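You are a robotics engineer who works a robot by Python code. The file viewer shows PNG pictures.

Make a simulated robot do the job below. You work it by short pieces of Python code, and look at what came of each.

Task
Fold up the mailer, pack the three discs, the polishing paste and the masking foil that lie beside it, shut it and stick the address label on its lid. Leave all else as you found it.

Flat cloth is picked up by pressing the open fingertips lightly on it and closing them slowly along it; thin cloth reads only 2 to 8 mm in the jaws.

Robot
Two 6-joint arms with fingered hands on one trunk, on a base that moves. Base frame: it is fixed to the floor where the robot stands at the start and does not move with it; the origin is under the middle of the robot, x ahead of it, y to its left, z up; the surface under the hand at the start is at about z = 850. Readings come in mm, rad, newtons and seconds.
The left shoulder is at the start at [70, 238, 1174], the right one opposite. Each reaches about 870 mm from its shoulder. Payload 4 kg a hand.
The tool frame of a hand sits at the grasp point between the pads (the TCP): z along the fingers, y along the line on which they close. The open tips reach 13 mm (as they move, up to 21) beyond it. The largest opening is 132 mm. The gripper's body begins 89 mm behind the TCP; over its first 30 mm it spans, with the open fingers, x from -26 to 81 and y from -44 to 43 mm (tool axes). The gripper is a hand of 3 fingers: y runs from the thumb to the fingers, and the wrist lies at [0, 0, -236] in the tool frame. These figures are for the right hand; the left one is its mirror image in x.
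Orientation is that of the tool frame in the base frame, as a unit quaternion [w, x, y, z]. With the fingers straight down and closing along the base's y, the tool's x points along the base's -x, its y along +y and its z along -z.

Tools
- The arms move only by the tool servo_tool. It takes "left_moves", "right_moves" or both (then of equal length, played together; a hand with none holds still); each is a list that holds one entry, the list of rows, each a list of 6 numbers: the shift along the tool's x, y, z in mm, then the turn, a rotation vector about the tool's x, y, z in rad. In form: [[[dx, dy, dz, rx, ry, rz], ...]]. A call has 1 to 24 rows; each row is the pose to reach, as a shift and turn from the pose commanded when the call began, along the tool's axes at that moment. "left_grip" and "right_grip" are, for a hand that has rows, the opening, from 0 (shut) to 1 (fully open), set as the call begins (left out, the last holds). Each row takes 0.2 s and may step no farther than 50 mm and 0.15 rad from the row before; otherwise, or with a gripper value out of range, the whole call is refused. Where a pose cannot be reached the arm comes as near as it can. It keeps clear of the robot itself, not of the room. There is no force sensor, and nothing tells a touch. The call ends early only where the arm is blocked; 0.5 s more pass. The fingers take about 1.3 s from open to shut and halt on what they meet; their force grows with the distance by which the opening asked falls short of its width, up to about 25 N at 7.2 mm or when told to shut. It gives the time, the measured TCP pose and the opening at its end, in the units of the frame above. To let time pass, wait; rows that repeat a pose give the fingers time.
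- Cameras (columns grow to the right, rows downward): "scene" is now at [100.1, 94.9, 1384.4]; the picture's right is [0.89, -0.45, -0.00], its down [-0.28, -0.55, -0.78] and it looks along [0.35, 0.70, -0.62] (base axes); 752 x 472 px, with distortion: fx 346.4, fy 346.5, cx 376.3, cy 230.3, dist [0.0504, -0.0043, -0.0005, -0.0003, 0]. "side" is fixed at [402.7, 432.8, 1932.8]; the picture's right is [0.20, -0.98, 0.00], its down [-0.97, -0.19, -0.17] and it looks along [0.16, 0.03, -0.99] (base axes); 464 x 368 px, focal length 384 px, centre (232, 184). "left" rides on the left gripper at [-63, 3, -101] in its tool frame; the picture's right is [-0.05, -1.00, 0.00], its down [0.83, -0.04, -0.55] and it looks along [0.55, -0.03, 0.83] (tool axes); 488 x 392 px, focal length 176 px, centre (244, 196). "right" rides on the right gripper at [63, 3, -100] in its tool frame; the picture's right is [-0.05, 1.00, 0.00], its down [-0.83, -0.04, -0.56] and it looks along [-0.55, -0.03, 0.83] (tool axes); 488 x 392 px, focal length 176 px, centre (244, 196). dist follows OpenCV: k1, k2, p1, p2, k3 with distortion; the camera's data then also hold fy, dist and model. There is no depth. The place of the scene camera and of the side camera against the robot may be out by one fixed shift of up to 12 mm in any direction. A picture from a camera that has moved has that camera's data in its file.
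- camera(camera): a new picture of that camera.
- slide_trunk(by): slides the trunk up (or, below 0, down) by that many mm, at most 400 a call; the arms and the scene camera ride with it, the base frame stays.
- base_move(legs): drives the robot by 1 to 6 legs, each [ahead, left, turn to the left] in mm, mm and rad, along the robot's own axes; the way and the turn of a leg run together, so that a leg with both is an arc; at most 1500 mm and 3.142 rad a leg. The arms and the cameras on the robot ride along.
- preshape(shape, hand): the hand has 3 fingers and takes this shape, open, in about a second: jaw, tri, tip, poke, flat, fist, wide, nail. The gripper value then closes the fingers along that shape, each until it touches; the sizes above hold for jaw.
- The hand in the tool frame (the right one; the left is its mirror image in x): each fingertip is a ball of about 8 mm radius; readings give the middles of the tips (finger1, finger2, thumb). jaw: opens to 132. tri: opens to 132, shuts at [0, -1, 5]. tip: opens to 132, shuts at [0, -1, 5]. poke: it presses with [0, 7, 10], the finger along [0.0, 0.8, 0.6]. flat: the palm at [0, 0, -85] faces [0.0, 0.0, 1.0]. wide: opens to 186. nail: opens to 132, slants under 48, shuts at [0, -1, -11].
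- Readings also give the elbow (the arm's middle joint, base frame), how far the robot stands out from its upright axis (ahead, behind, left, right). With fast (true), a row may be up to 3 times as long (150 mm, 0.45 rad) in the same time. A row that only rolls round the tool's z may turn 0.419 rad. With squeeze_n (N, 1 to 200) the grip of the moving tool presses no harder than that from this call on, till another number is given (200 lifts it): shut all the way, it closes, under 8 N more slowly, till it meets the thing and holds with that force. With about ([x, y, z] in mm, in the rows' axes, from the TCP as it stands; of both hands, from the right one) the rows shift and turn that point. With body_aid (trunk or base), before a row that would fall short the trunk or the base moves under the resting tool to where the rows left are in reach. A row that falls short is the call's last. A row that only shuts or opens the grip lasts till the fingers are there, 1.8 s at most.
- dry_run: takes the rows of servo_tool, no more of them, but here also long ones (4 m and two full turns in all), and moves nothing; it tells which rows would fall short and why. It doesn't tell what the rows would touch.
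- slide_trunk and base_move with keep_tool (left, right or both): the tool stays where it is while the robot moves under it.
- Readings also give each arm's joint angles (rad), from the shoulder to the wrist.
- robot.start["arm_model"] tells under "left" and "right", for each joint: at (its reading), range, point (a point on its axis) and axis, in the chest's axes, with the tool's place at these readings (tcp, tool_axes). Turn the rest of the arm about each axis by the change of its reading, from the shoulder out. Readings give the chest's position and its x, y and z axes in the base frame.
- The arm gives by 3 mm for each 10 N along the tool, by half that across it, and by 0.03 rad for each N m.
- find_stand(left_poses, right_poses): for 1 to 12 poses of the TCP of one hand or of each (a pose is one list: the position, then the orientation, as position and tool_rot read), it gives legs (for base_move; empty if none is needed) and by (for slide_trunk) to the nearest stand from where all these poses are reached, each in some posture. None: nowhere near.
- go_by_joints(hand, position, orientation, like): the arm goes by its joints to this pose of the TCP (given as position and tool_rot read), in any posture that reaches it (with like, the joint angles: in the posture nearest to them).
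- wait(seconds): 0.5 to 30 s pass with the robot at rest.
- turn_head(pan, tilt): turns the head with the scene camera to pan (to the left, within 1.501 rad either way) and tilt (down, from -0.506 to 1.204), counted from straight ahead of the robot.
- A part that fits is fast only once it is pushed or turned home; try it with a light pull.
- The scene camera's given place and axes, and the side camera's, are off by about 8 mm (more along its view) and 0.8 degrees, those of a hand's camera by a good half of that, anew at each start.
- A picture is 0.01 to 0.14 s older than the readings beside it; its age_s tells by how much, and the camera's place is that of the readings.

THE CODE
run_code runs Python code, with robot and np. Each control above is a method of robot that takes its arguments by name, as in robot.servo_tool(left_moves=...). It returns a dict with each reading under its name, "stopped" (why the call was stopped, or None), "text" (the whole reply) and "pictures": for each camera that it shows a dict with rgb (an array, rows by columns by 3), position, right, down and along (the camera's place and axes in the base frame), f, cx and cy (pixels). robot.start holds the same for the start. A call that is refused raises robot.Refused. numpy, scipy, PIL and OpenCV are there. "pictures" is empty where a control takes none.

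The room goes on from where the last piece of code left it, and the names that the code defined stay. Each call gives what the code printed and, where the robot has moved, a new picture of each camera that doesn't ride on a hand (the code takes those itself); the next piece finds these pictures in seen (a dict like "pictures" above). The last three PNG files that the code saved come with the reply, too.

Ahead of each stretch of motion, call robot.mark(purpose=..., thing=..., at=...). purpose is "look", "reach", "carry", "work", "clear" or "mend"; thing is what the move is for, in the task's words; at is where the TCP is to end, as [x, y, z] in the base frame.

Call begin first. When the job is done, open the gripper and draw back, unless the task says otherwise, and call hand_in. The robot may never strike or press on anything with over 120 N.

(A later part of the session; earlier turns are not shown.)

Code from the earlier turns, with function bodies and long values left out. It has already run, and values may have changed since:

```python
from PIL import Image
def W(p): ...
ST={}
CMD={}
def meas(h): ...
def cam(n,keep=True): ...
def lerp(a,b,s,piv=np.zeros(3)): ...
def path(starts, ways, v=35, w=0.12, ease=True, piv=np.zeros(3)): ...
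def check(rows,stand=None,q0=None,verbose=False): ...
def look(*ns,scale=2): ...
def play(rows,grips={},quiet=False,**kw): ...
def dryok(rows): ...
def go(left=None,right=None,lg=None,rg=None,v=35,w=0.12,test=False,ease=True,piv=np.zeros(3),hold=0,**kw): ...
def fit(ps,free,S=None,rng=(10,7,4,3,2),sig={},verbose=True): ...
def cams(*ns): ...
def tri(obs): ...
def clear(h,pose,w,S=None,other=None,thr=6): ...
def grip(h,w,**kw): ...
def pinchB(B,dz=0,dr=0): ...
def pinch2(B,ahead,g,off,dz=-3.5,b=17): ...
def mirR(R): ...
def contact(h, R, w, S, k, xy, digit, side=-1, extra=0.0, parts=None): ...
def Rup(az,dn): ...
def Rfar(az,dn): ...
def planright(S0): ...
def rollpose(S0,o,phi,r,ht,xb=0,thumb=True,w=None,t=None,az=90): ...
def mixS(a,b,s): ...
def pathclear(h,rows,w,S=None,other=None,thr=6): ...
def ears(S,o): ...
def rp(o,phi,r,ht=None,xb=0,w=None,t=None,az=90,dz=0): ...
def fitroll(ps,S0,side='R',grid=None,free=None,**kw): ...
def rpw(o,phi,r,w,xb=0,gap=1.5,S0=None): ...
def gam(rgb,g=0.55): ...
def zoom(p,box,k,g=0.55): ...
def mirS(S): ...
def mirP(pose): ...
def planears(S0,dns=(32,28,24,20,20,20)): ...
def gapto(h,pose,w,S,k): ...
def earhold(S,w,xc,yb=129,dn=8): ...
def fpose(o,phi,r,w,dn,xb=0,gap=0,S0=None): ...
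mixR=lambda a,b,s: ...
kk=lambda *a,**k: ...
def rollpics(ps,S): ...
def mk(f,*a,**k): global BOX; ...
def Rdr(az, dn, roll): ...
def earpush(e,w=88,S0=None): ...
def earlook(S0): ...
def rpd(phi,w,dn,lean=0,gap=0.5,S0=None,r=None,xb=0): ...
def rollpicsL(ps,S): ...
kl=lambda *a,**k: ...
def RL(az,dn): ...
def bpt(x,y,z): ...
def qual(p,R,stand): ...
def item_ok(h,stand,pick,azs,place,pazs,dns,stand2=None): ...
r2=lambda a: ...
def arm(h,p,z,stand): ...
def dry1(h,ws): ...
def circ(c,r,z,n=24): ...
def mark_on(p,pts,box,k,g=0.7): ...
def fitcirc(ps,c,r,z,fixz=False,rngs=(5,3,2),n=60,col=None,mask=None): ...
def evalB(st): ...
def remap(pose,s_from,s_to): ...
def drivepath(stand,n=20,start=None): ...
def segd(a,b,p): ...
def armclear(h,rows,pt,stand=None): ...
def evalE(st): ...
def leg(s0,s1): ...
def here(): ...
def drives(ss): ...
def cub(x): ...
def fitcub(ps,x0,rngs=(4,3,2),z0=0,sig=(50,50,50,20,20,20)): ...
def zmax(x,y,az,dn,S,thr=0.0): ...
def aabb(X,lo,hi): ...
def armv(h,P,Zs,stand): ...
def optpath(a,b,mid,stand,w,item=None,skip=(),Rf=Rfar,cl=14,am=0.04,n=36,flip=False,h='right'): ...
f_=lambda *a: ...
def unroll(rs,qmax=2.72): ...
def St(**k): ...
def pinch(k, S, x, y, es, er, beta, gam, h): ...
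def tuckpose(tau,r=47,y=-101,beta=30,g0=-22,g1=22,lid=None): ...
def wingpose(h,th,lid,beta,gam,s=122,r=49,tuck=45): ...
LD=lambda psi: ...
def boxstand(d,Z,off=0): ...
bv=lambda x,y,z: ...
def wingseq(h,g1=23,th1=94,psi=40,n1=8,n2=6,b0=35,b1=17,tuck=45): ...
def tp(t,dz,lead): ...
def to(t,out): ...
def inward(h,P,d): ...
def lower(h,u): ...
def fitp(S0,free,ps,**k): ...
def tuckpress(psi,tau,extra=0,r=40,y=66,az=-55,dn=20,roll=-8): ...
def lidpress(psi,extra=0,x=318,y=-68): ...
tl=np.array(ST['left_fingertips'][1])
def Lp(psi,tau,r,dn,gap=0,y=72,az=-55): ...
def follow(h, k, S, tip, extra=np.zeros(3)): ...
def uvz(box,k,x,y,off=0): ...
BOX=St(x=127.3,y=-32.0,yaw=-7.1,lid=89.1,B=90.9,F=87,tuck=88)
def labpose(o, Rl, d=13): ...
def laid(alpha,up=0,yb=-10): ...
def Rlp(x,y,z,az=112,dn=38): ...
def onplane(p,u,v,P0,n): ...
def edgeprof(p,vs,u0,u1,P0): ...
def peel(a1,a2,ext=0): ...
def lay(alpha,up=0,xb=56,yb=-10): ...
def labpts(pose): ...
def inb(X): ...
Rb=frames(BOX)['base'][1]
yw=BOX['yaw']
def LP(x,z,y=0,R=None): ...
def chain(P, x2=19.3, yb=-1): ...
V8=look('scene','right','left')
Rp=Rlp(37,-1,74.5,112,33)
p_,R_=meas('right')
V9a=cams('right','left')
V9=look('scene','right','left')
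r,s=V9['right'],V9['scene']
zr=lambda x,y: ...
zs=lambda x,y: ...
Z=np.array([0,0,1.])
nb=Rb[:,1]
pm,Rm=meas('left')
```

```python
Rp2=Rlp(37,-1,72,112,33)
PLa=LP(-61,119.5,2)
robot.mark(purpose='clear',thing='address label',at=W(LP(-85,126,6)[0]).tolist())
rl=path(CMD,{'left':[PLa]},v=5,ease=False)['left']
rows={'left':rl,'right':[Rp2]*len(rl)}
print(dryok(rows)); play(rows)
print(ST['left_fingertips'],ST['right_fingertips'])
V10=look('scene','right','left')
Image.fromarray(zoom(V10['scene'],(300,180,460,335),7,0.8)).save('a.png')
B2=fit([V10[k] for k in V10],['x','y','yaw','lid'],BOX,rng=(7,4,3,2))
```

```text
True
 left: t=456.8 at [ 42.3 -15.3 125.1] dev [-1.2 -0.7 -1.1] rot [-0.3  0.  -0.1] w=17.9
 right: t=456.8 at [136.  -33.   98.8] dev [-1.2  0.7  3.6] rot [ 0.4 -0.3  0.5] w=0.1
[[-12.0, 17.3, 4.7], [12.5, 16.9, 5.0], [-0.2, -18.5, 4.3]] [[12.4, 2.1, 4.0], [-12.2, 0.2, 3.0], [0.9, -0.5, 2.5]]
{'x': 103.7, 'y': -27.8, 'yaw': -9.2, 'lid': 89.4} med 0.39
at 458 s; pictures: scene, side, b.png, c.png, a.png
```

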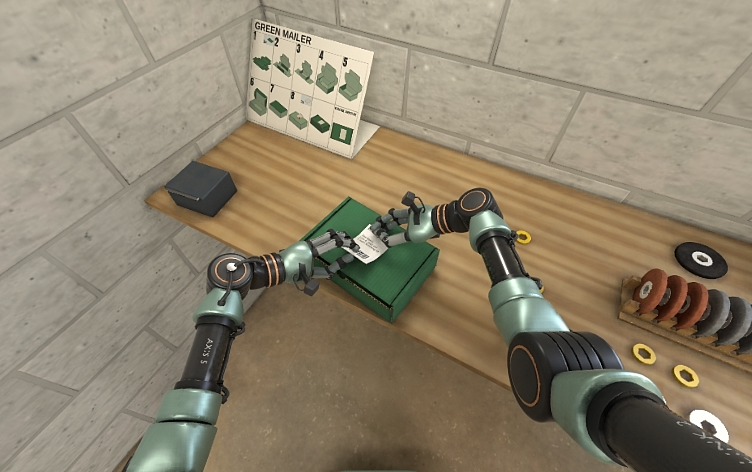

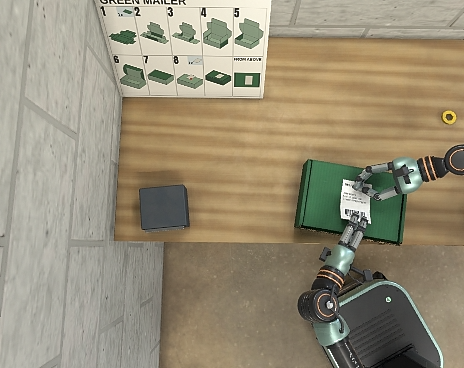

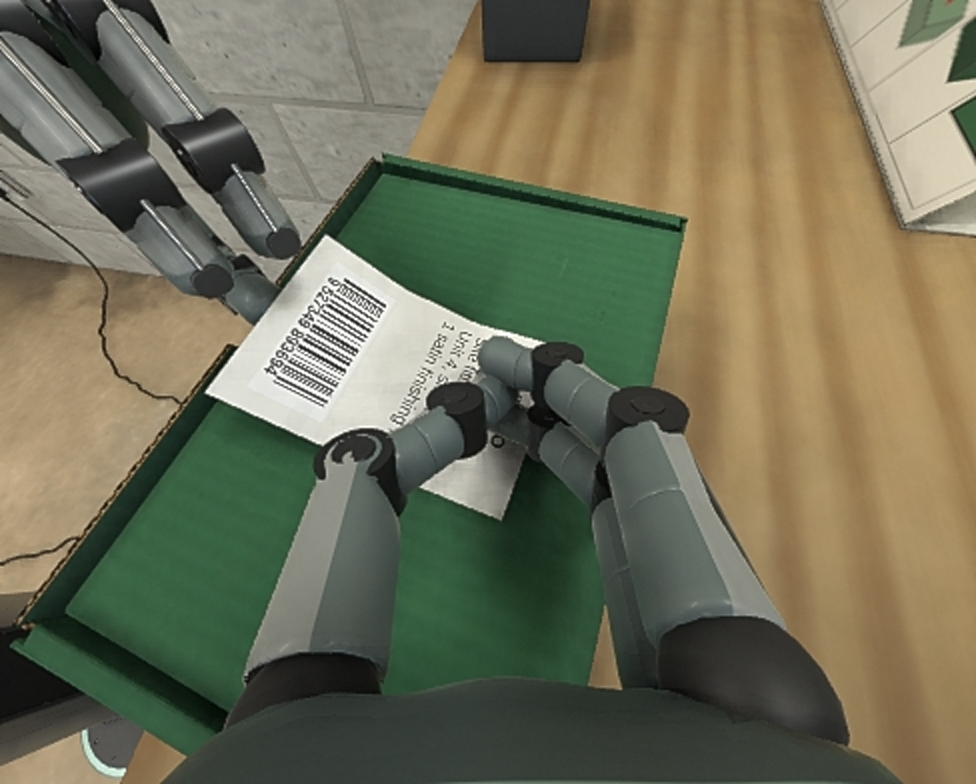

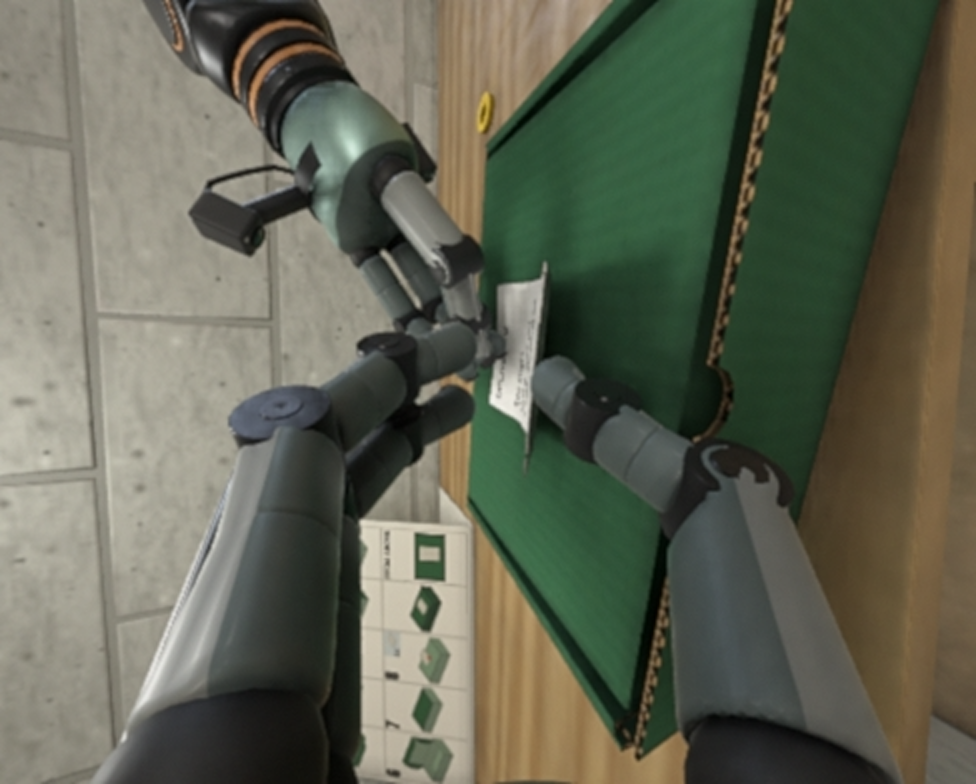

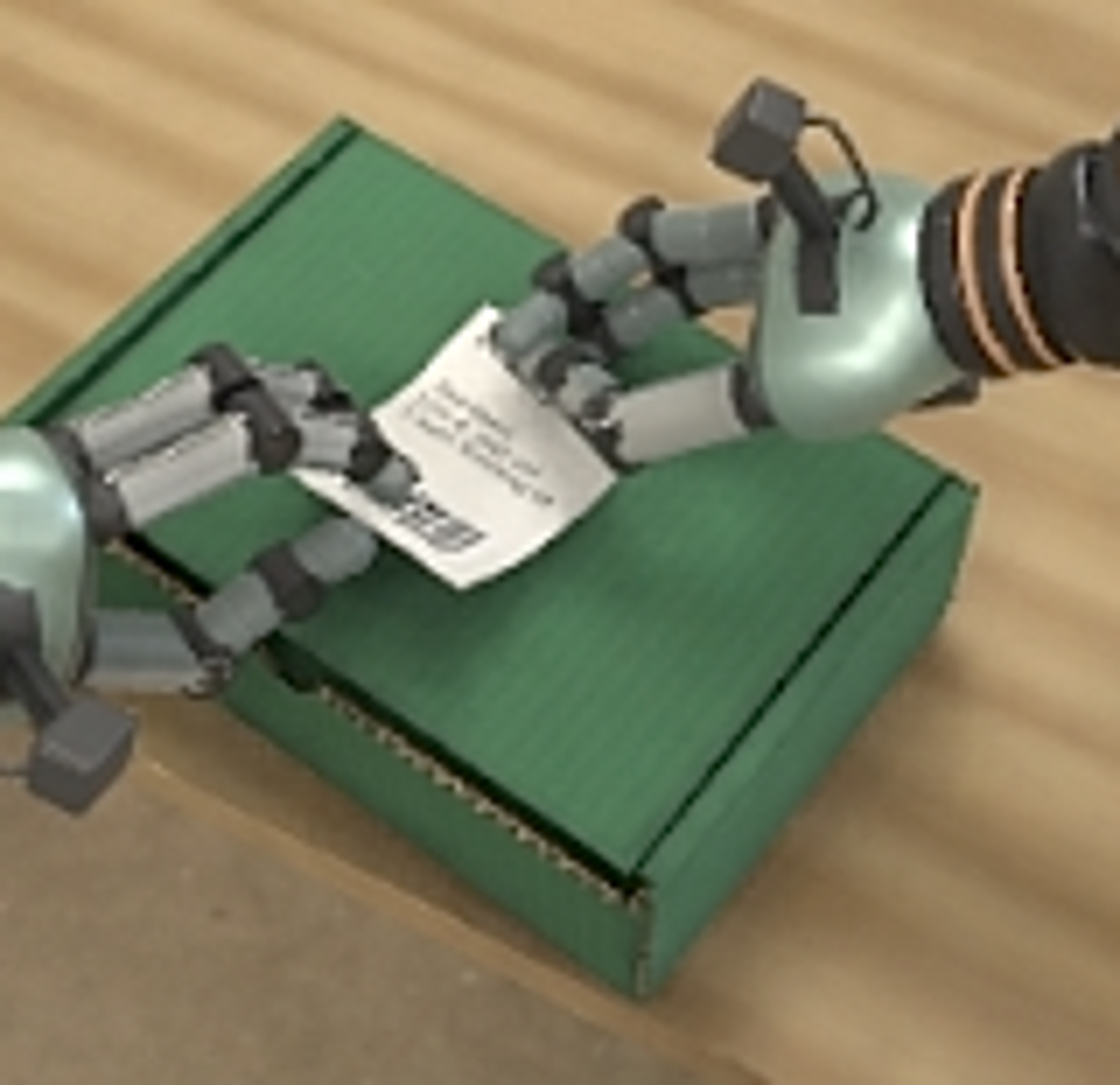

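```python
go(left=[LP(-78,123,5),LP(-100,140,14)],v=12)
V11=look('scene','right','left')
Image.fromarray(zoom(V11['scene'],(300,180,460,335),7,0.8)).save('a.png')
```

```text
left: t=461.3 at [  7.7   2.  147.9] dev [ 0.9 -1.3  1.2] rot [-0.3  0.  -0.1] w=17.9
at 463 s; pictures: scene, side, b.png, c.png, a.png
```

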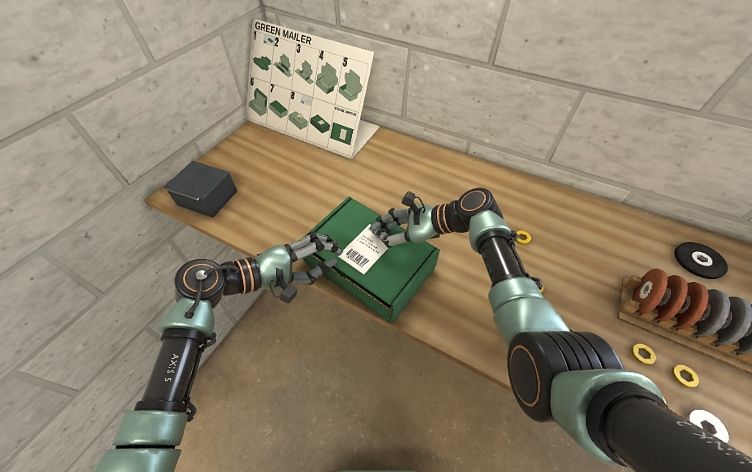

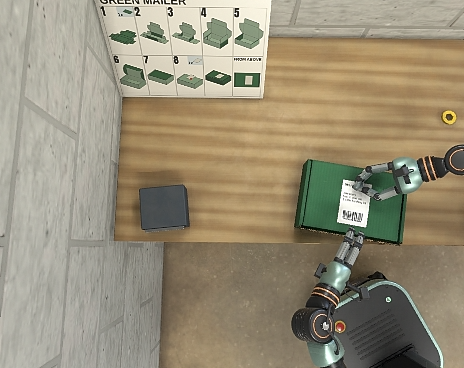

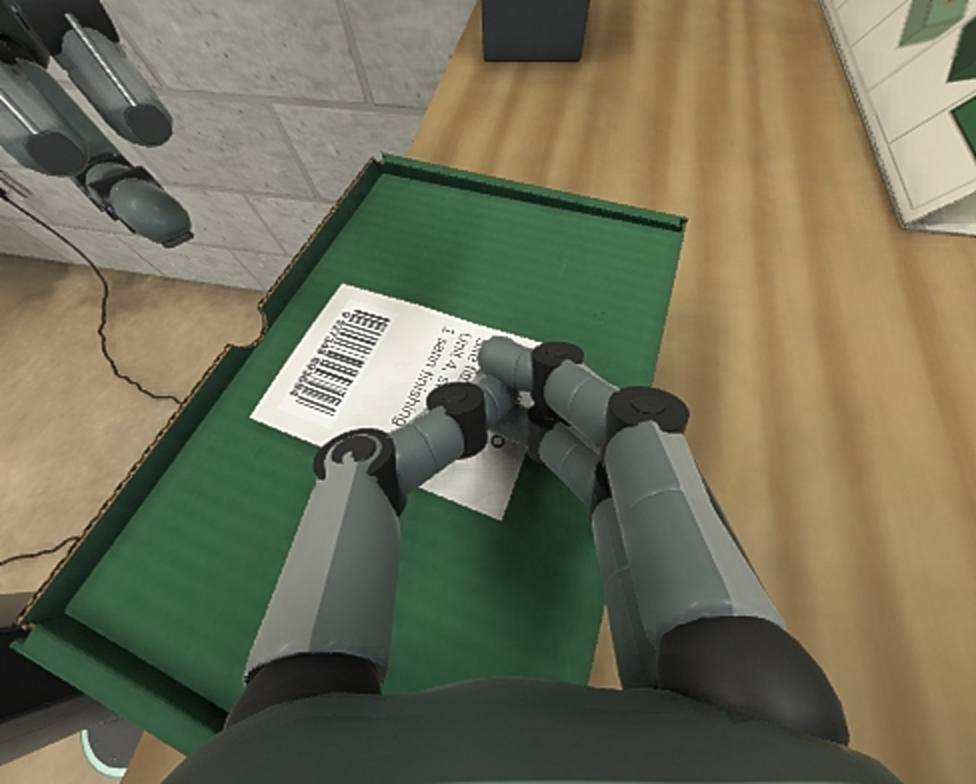

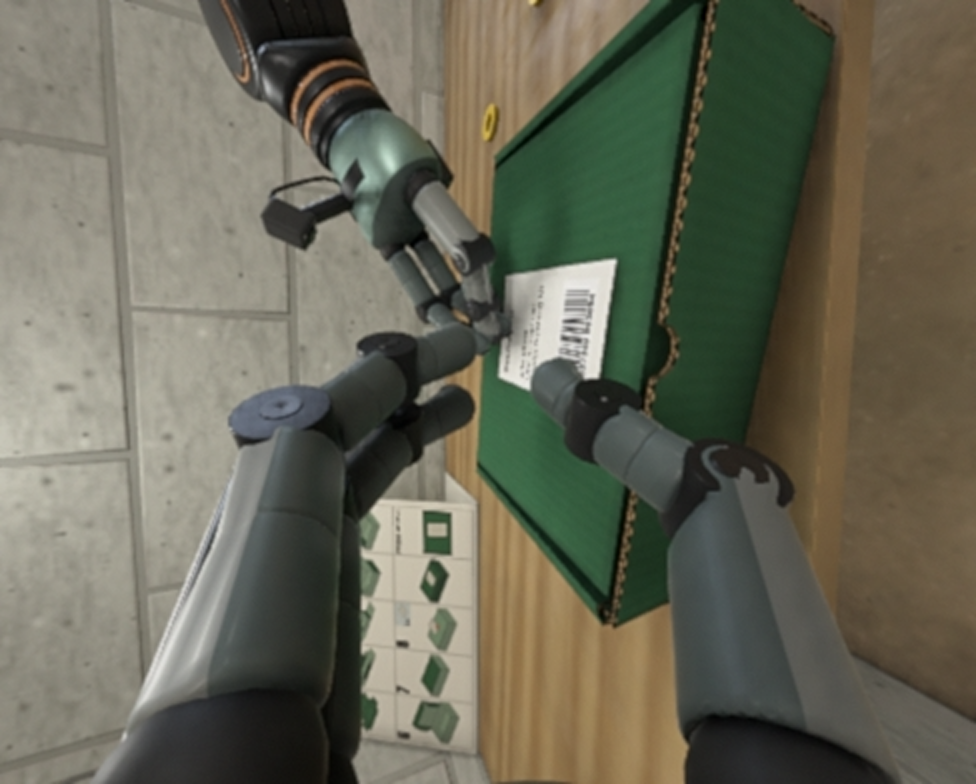

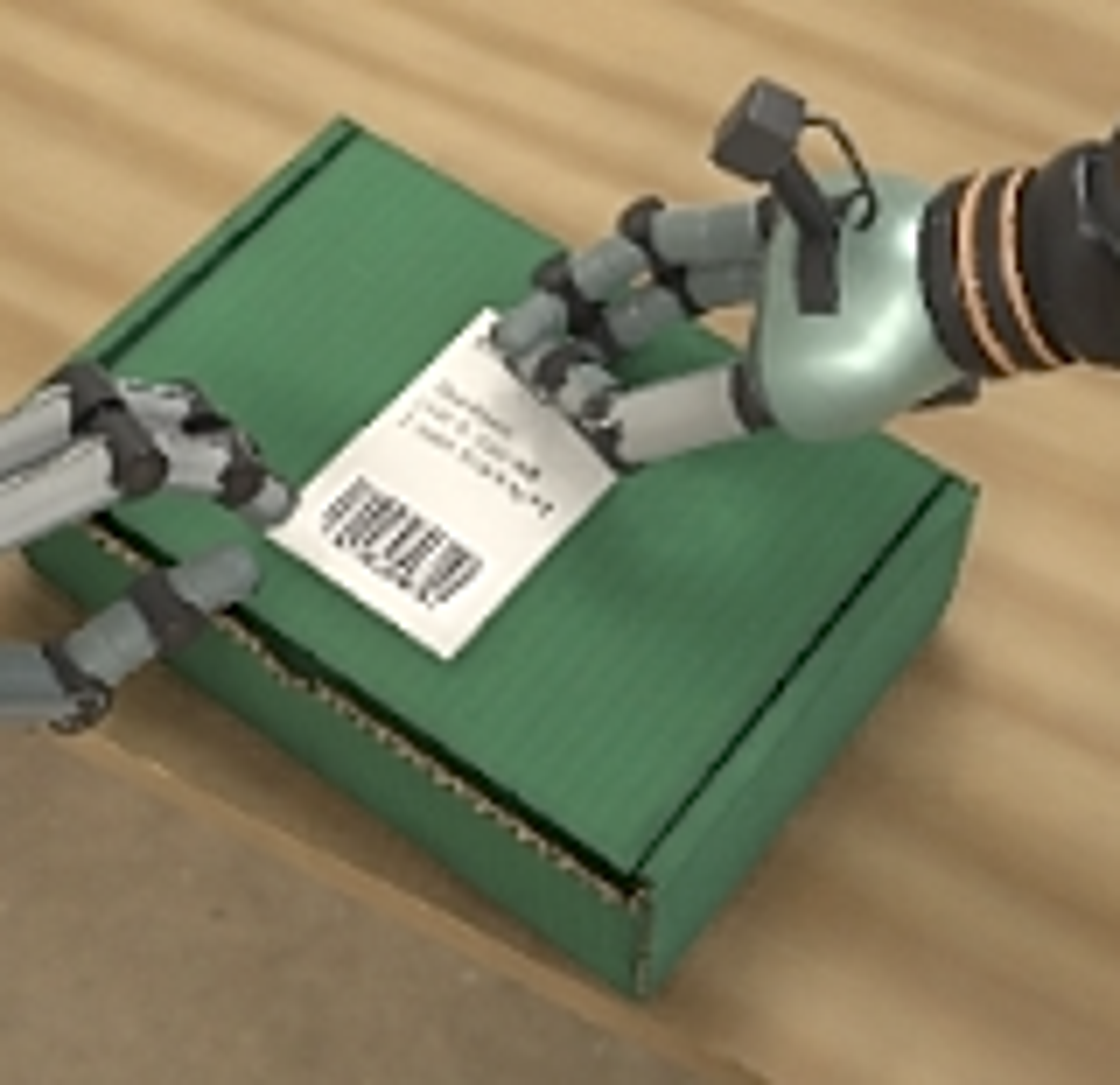

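```python
r,s,l=V11['right'],V11['scene'],V11['left']
C11={'NR':tri([(r,124.7,207.7),zs(445,660),(l,308,129.5)]),'NL':tri([(r,170.7,141.5),zs(268,536)]),'FR':tri([(r,250.2,259.7),(l,253.2,135.5)])}
for k,X in C11.items(): print(k,inb(X).round(1))
p_,R_=meas('right'); print('rtip',inb(p_+R_@np.array(ST['right_fingertips'][1])).round(1))
for x in (-6,-44):
    best=[]
    for az in range(90,150,5):
        for dn in (18,22,26,30,33):
            P=Rlp(x,-4,73,az,dn); m=arm('right',P[0],P[1][:,2],None); c=[k for k in clear('right',P,0,thr=5) if k[1] not in('f2tip',)]
            best.append((round(m[0],3),az,dn,c))
    print(x,sorted(best,key=lambda t:-t[0])[:12])
print(tl)
```

```text
NR [-66.3 -37.5  77. ]
NL [-64.3  36.5  77.8]
FR [ 47.4 -41.2  78.8]
rtip [32.4 -3.6 85. ]
-6 [(np.float64(0.069), 115, 18, [('wR', 'block', 3.3), ('sR', 'block', 4.9)]), (np.float64(0.066), 120, 22, []), (np.float64(0.055), 110, 18, [('wR', 'block', 1.5), ('oR', 'block', 4.9), ('sR', 'block', 3.8), ('iR', 'block', 3.8)]), (np.float64(0.055), 115, 22, []), (np.float64(0.05), 120, 26, []), (np.float64(0.041), 125, 30, []), (np.float64(0.04), 110, 22, []), (np.float64(0.038), 115, 26, []), (np.float64(0.036), 105, 18, [('wR', 'block', 0.4), ('sR', 'block', 2.5), ('iR', 'block', 2.5)]), (np.float64(0.032), 120, 30, []), (np.float64(0.027), 125, 33, []), (np.float64(0.023), 110, 26, [])]
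-44 [(np.float64(0.041), 125, 18, []), (np.float64(0.032), 120, 18, [('wR', 'block', 5.0), ('sR', 'block', 5.0), ('iR', 'block', 5.0)]), (np.float64(0.026), 125, 22, []), (np.float64(0.018), 115, 18, [('wR', 'block', 3.3), ('sR', 'block', 4.9)]), (np.float64(0.017), 130, 26, []), (np.float64(0.016), 120, 22, []), (np.float64(0.01), 130, 22, []), (np.float64(0.009), 125, 26, []), (np.float64(0.003), 135, 30, []), (np.float64(0.002), 115, 22, []), (np.float64(0.001), 110, 18, [('wR', 'block', 1.5), ('oR', 'block', 4.9), ('sR', 'block', 3.8), ('iR', 'block', 3.8)]), (np.float64(-0.002), 130, 30, [])]
[12.   2.4  3.3]
at 463 s; pictures: none, as the robot has not moved
```

```python
def seq(h,start,items):
    rows=[]; cur=start
    for ways,v,hold in items:
        rs=path({h:cur},{h:ways},v=v,w=0.1,ease=False)[h]; rows+=rs+[rs[-1]]*hold; cur=rs[-1]
    return rows
rr1=seq('right',CMD['right'],[([Rlp(35,-1,88,113,32)],10,0),([Rlp(-6,-3,88,120,26)],22,0),([Rlp(-6,-3,71.5,120,26)],7,2)])
rr2=seq('right',rr1[-1],[([Rlp(-8,-3,87,120,26)],9,0),([Rlp(-44,-3,87,125,23)],20,0),([Rlp(-44,-3,70.5,125,23)],7,2)])
Lrest=(CMD['left'][0]+np.array([-55,105,45.]),CMD['left'][1])
print(arm('left',Lrest[0],Lrest[1][:,2],None))
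rl=[lerp(CMD['left'],Lrest,s_) for s_ in (1-np.cos(np.linspace(0,np.pi,len(rr1)+1)[1:]))/2]
pathclear('right',rr1+rr2,0,thr=4); pathclear('left',rl,40,thr=15)
print(dryok({'right':rr1+rr2}),dryok({'left':rl})); check({'right':rr1+rr2,'left':rl})
```

```text
(np.float64(0.6825450659168601), array([0.02, 0.54, 1.62, 1.08]), array([-513.,   68.,  276.]))
0 [136. -34. 103.] [('lid', 'f2tip', 1.3)]
4 [ 95. -31. 106.] [('lid', 'f2tip', 3.8)]
5 [ 95. -31. 100.] [('lid', 'f2tip', -1.7)]
6 [ 95. -31.  95.] [('lid', 'f2tip', -7.2)]
7 [ 95. -31.  95.] [('lid', 'f2tip', -7.2)]
8 [ 95. -31.  95.] [('lid', 'f2tip', -7.2)]
9 [ 94. -31. 103.] [('lid', 'f2tip', 0.5)]
13 [ 58. -26. 105.] [('lid', 'f2tip', 2.7)]
14 [ 58. -26.  99.] [('lid', 'f2tip', -2.8)]
15 [ 58. -26.  94.] [('lid', 'f2tip', -8.3)]
16 [ 58. -26.  94.] [('lid', 'f2tip', -8.3)]
17 [ 58. -26.  94.] [('lid', 'f2tip', -8.3)]
True True
 check right: n=18 err=0.2 margin=0.27 jump=0.07 end=[0.53, -0.12, 0.0, 0.79, 1.09, -1.36, -0.18]
 check left: n=9 err=0.2 margin=0.57 jump=0.07 end=[0.02, 0.54, 0.0, 1.62, -1.46, 1.08, 2.0]
at 465 s; pictures: scene, side
```

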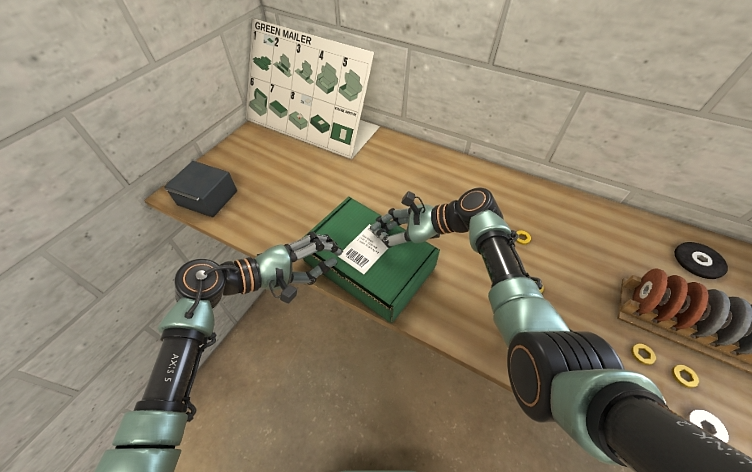

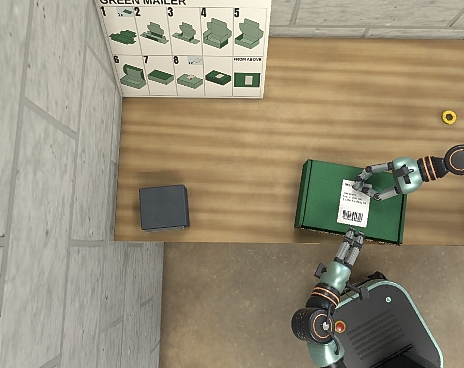

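```python
rr1=seq('right',CMD['right'],[([Rlp(36,-1,91,113,32)],10,0),([Rlp(-6,-3,90,120,26)],22,0),([Rlp(-6,-3,71.5,120,26)],7,2)])
rl=[lerp(CMD['left'],Lrest,s_) for s_ in (1-np.cos(np.linspace(0,np.pi,len(rr1)+1)[1:]))/2]
pathclear('left',rl,np.linspace(18,70,len(rl)),thr=15)
robot.mark(purpose='work',thing='address label',at=W(rr1[-1][0]).tolist())
play({'right':rr1,'left':rl},{'left':50})
p_,R_=meas('right'); print('rtip',inb(p_+R_@np.array(ST['right_fingertips'][1])).round(1),ST['right_fingertips'])
V12=look('scene','right','left')
Image.fromarray(zoom(V12['scene'],(290,180,460,335),7,0.8)).save('a.png')
```

```text
right: t=466.8 at [ 93.6 -31.5  99. ] dev [-1.2 -0.3  4.1] rot [ 0.5 -0.1  0.2] w=0.1
 left: t=466.8 at [-48.2 108.5 190.3] dev [-0.   0.2 -1.4] rot [-0.3  0.  -0.1] w=49.9
rtip [-9.8 -7.1 84.8] [[12.4, 2.1, 4.0], [-12.2, 0.4, 3.0], [0.9, -0.5, 2.5]]
at 468 s; pictures: scene, side, b.png, c.png, a.png
```

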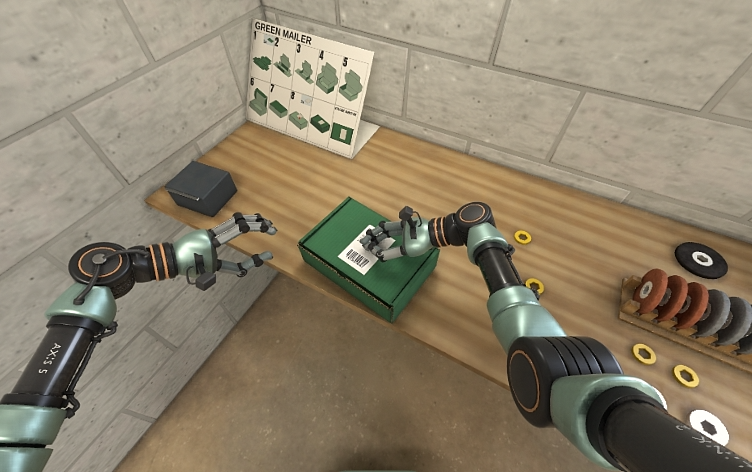

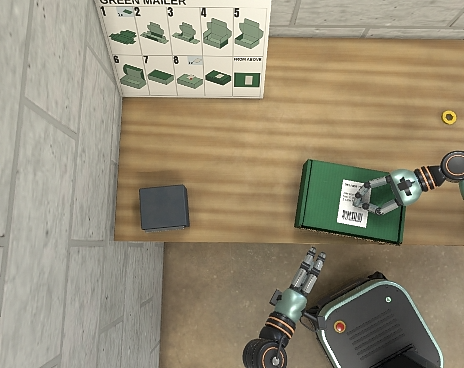

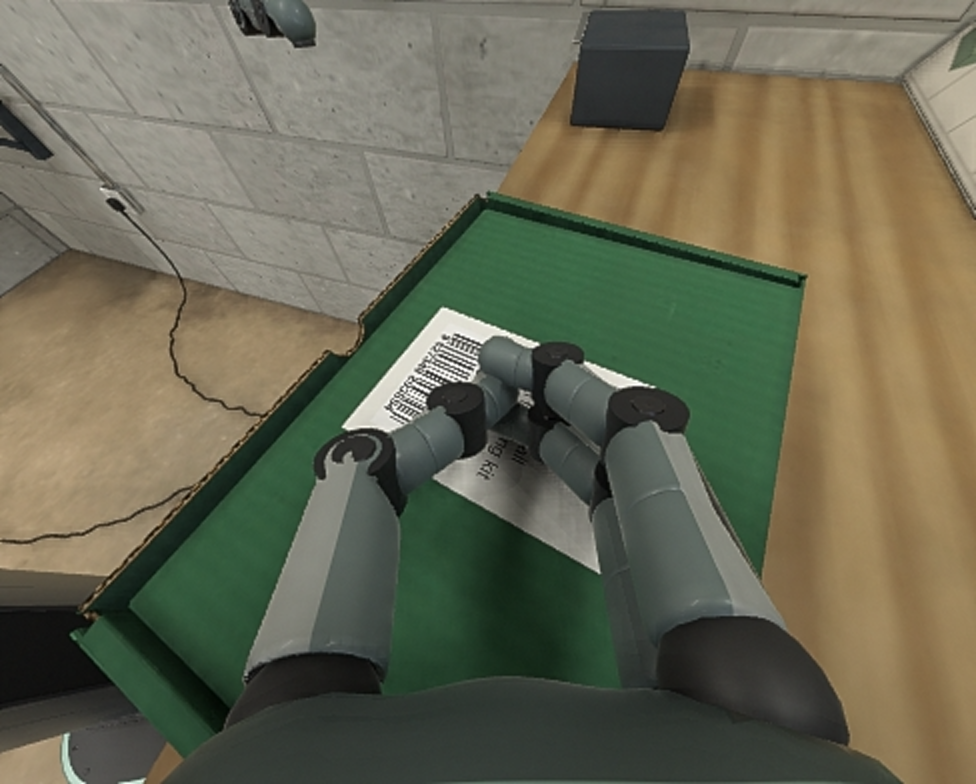

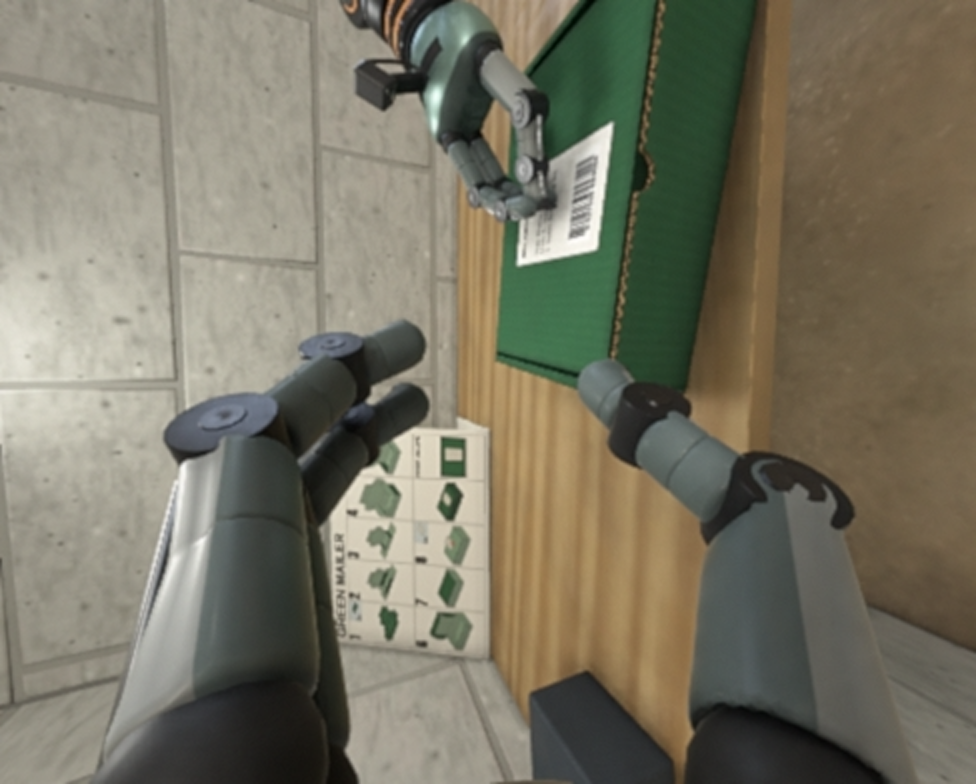

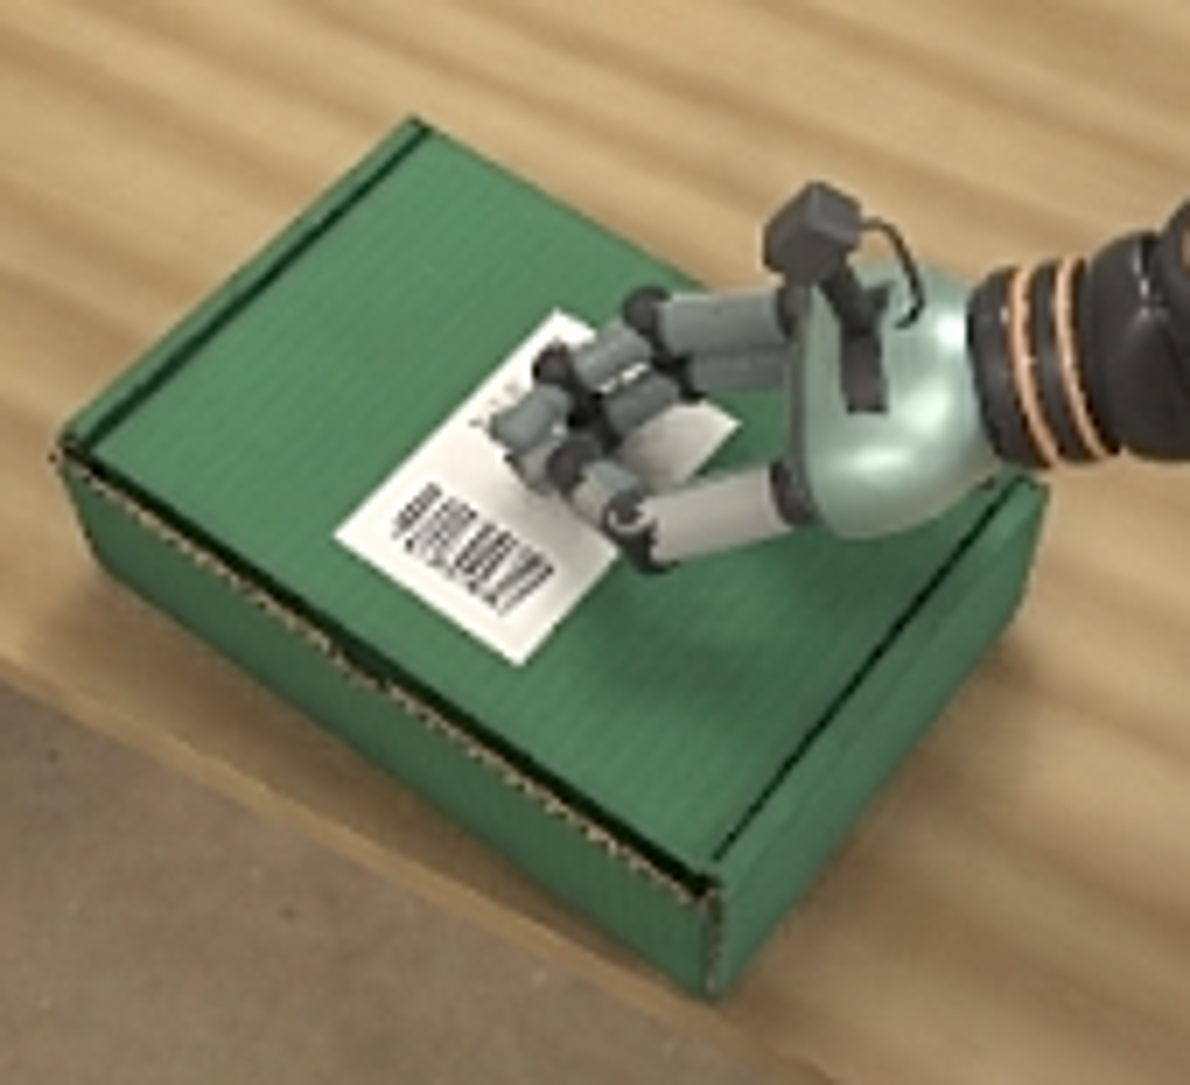

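```python
rr2=seq('right',CMD['right'],[([Rlp(-7,-3,89,120,26)],10,0),([Rlp(-42,0,88,125,23)],20,0),([Rlp(-42,0,69.5,125,23)],7,3)])
print(dryok({'right':rr2}))
robot.mark(purpose='work',thing='address label',at=W(rr2[-1][0]).tolist())
play({'right':rr2})
p_,R_=meas('right'); print('rtip',inb(p_+R_@np.array(ST['right_fingertips'][1])).round(1),ST['right_fingertips'])
V13=look('scene','right','left')
Image.fromarray(zoom(V13['scene'],(290,180,460,335),7,0.8)).save('a.png')
```

```text
True
 right: t=472.6 at [ 59.7 -23.9  97.7] dev [-0.4 -0.3  4.8] rot [ 0.3 -0.2 -0. ] w=0.1
rtip [-44.5  -4.   83.4] [[12.4, 2.1, 4.0], [-12.2, 0.7, 3.1], [0.9, -0.5, 2.5]]
at 474 s; pictures: scene, side, b.png, c.png, a.png
```

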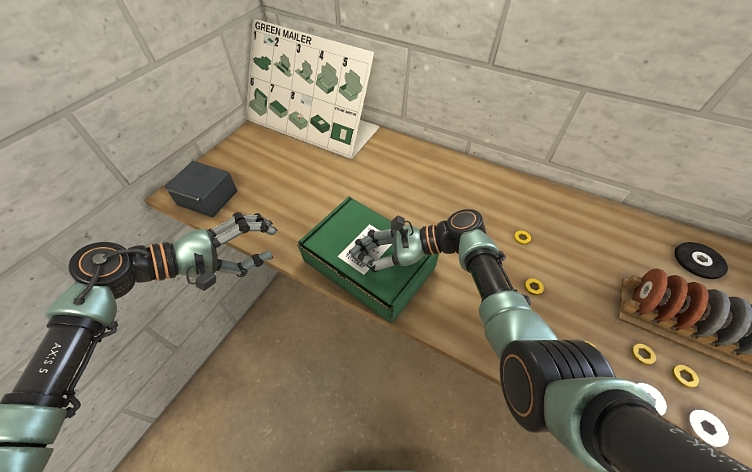

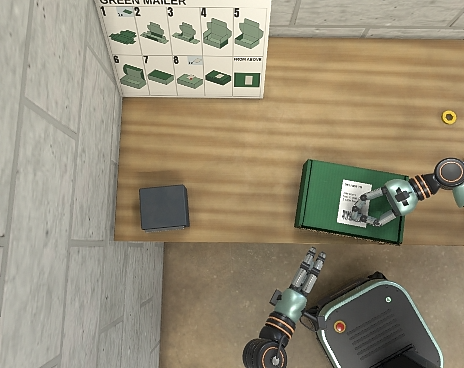

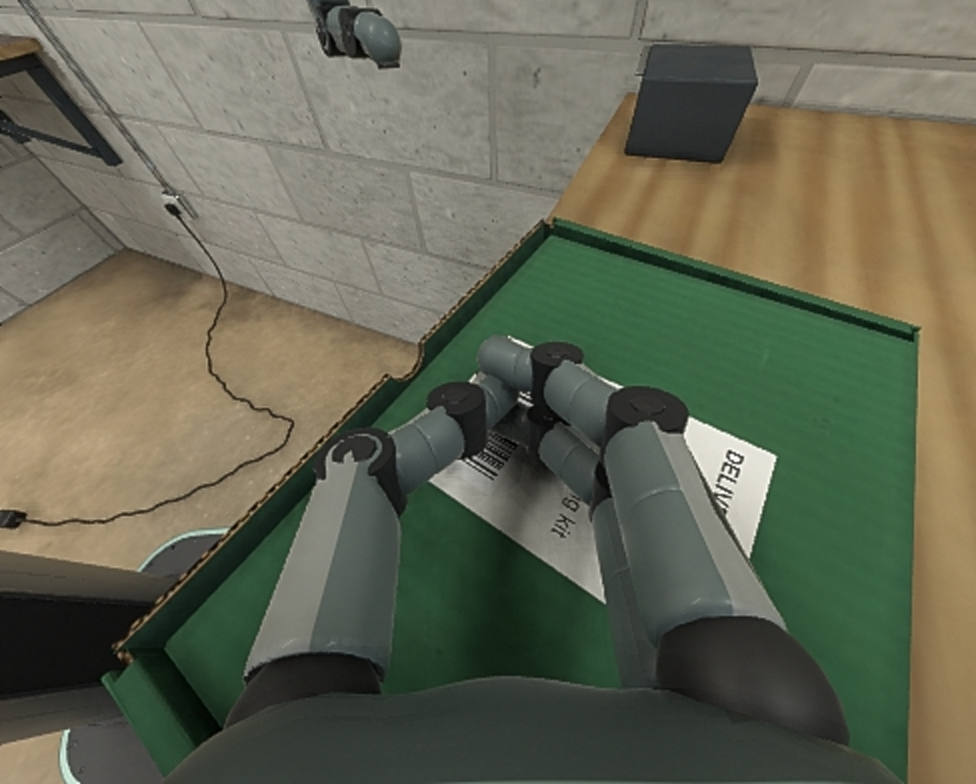

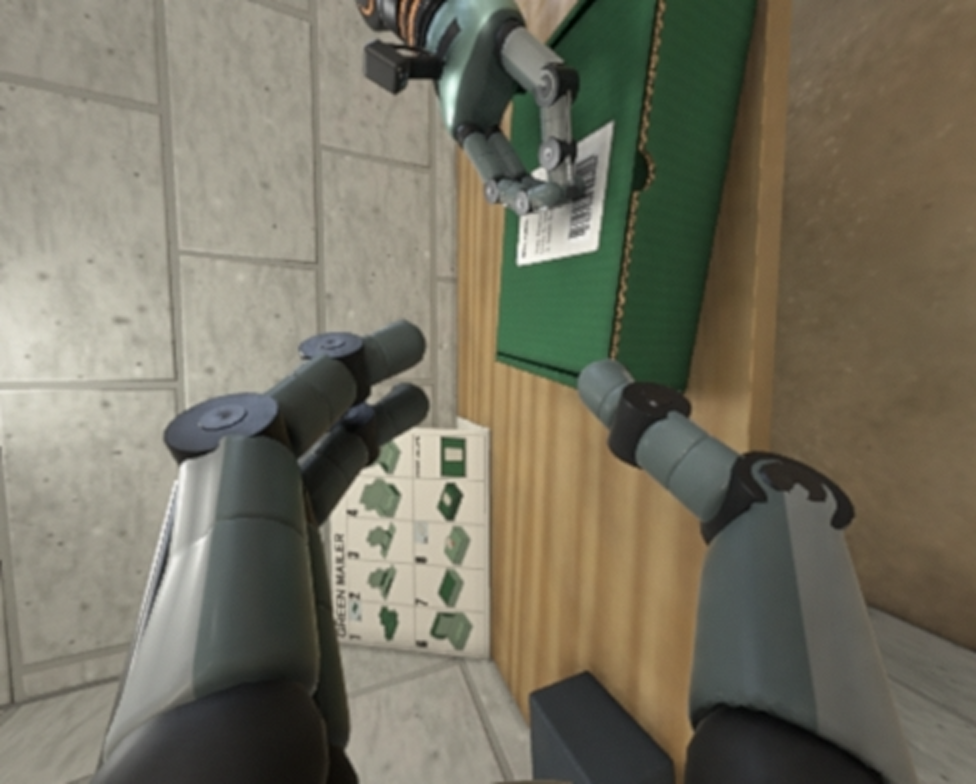

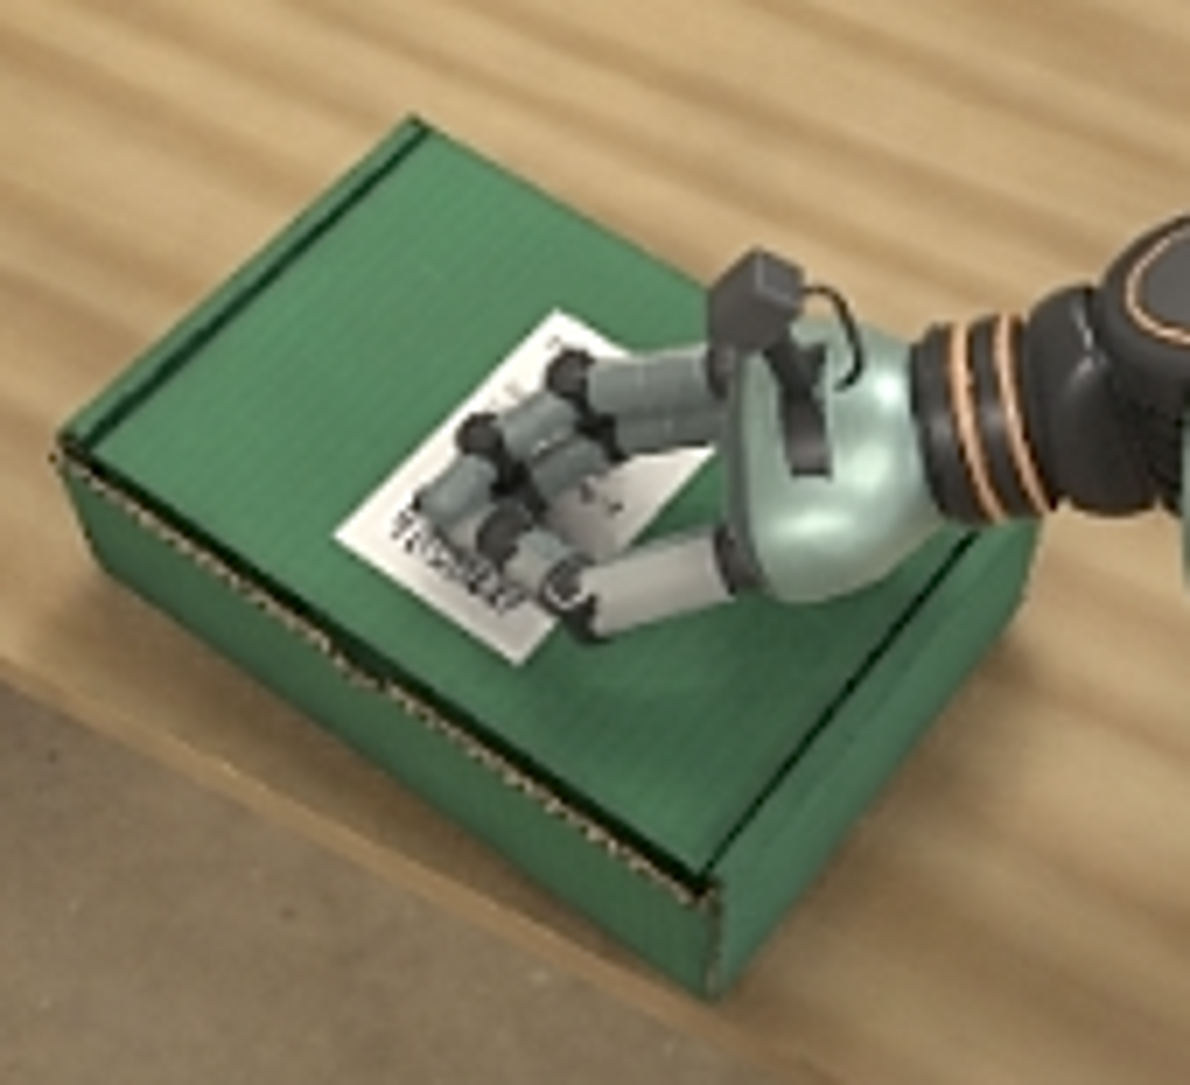

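```python
p0,R0=CMD['right']; Rr=Rfar(yw+108,30)
Rrest=(np.array([75.,-175,205]),Rr); print(arm('right',Rrest[0],Rr[:,2],None))
ways=[(p0+[0,-3,30],R0),(p0+[8,-50,80],mixR(R0,Rr,0.45)),Rrest]
rows=go(right=ways,v=25,w=0.1,test=True); pathclear('right',rows['right'],np.minimum(np.arange(len(rows['right']))*18,60),thr=5)
robot.mark(purpose='clear',thing='address label',at=W(Rrest[0]).tolist())
play(rows,{'right':60})
V14=look('scene','right','left'); V14['side']=cam('side')
Image.fromarray(zoom(V14['scene'],(290,180,460,335),7,0.8)).save('a.png')
Image.fromarray(zoom(V14['left'],(220,0,400,210),5,0.7)).save('c.png')
```

```text
(np.float64(0.3196677471138866), array([0.11, 0.18, 1.82, 1.44]), array([-158., -529.,  241.]))
 check right: n=10 err=0.1 margin=0.28 jump=0.18 end=[0.11, 0.17, 0.0, 1.82, 1.12, -1.45, 0.5]
0 [ 60. -25. 104.] [('lid', 'f2tip', 2.1)]
 right: t=478.8 at [  74.4 -175.2  204.8] dev [-0.6 -0.2 -0.2] rot [-0.1 -0.3  0.1] w=59.6
at 479 s; pictures: scene, side, b.png, a.png, c.png
```

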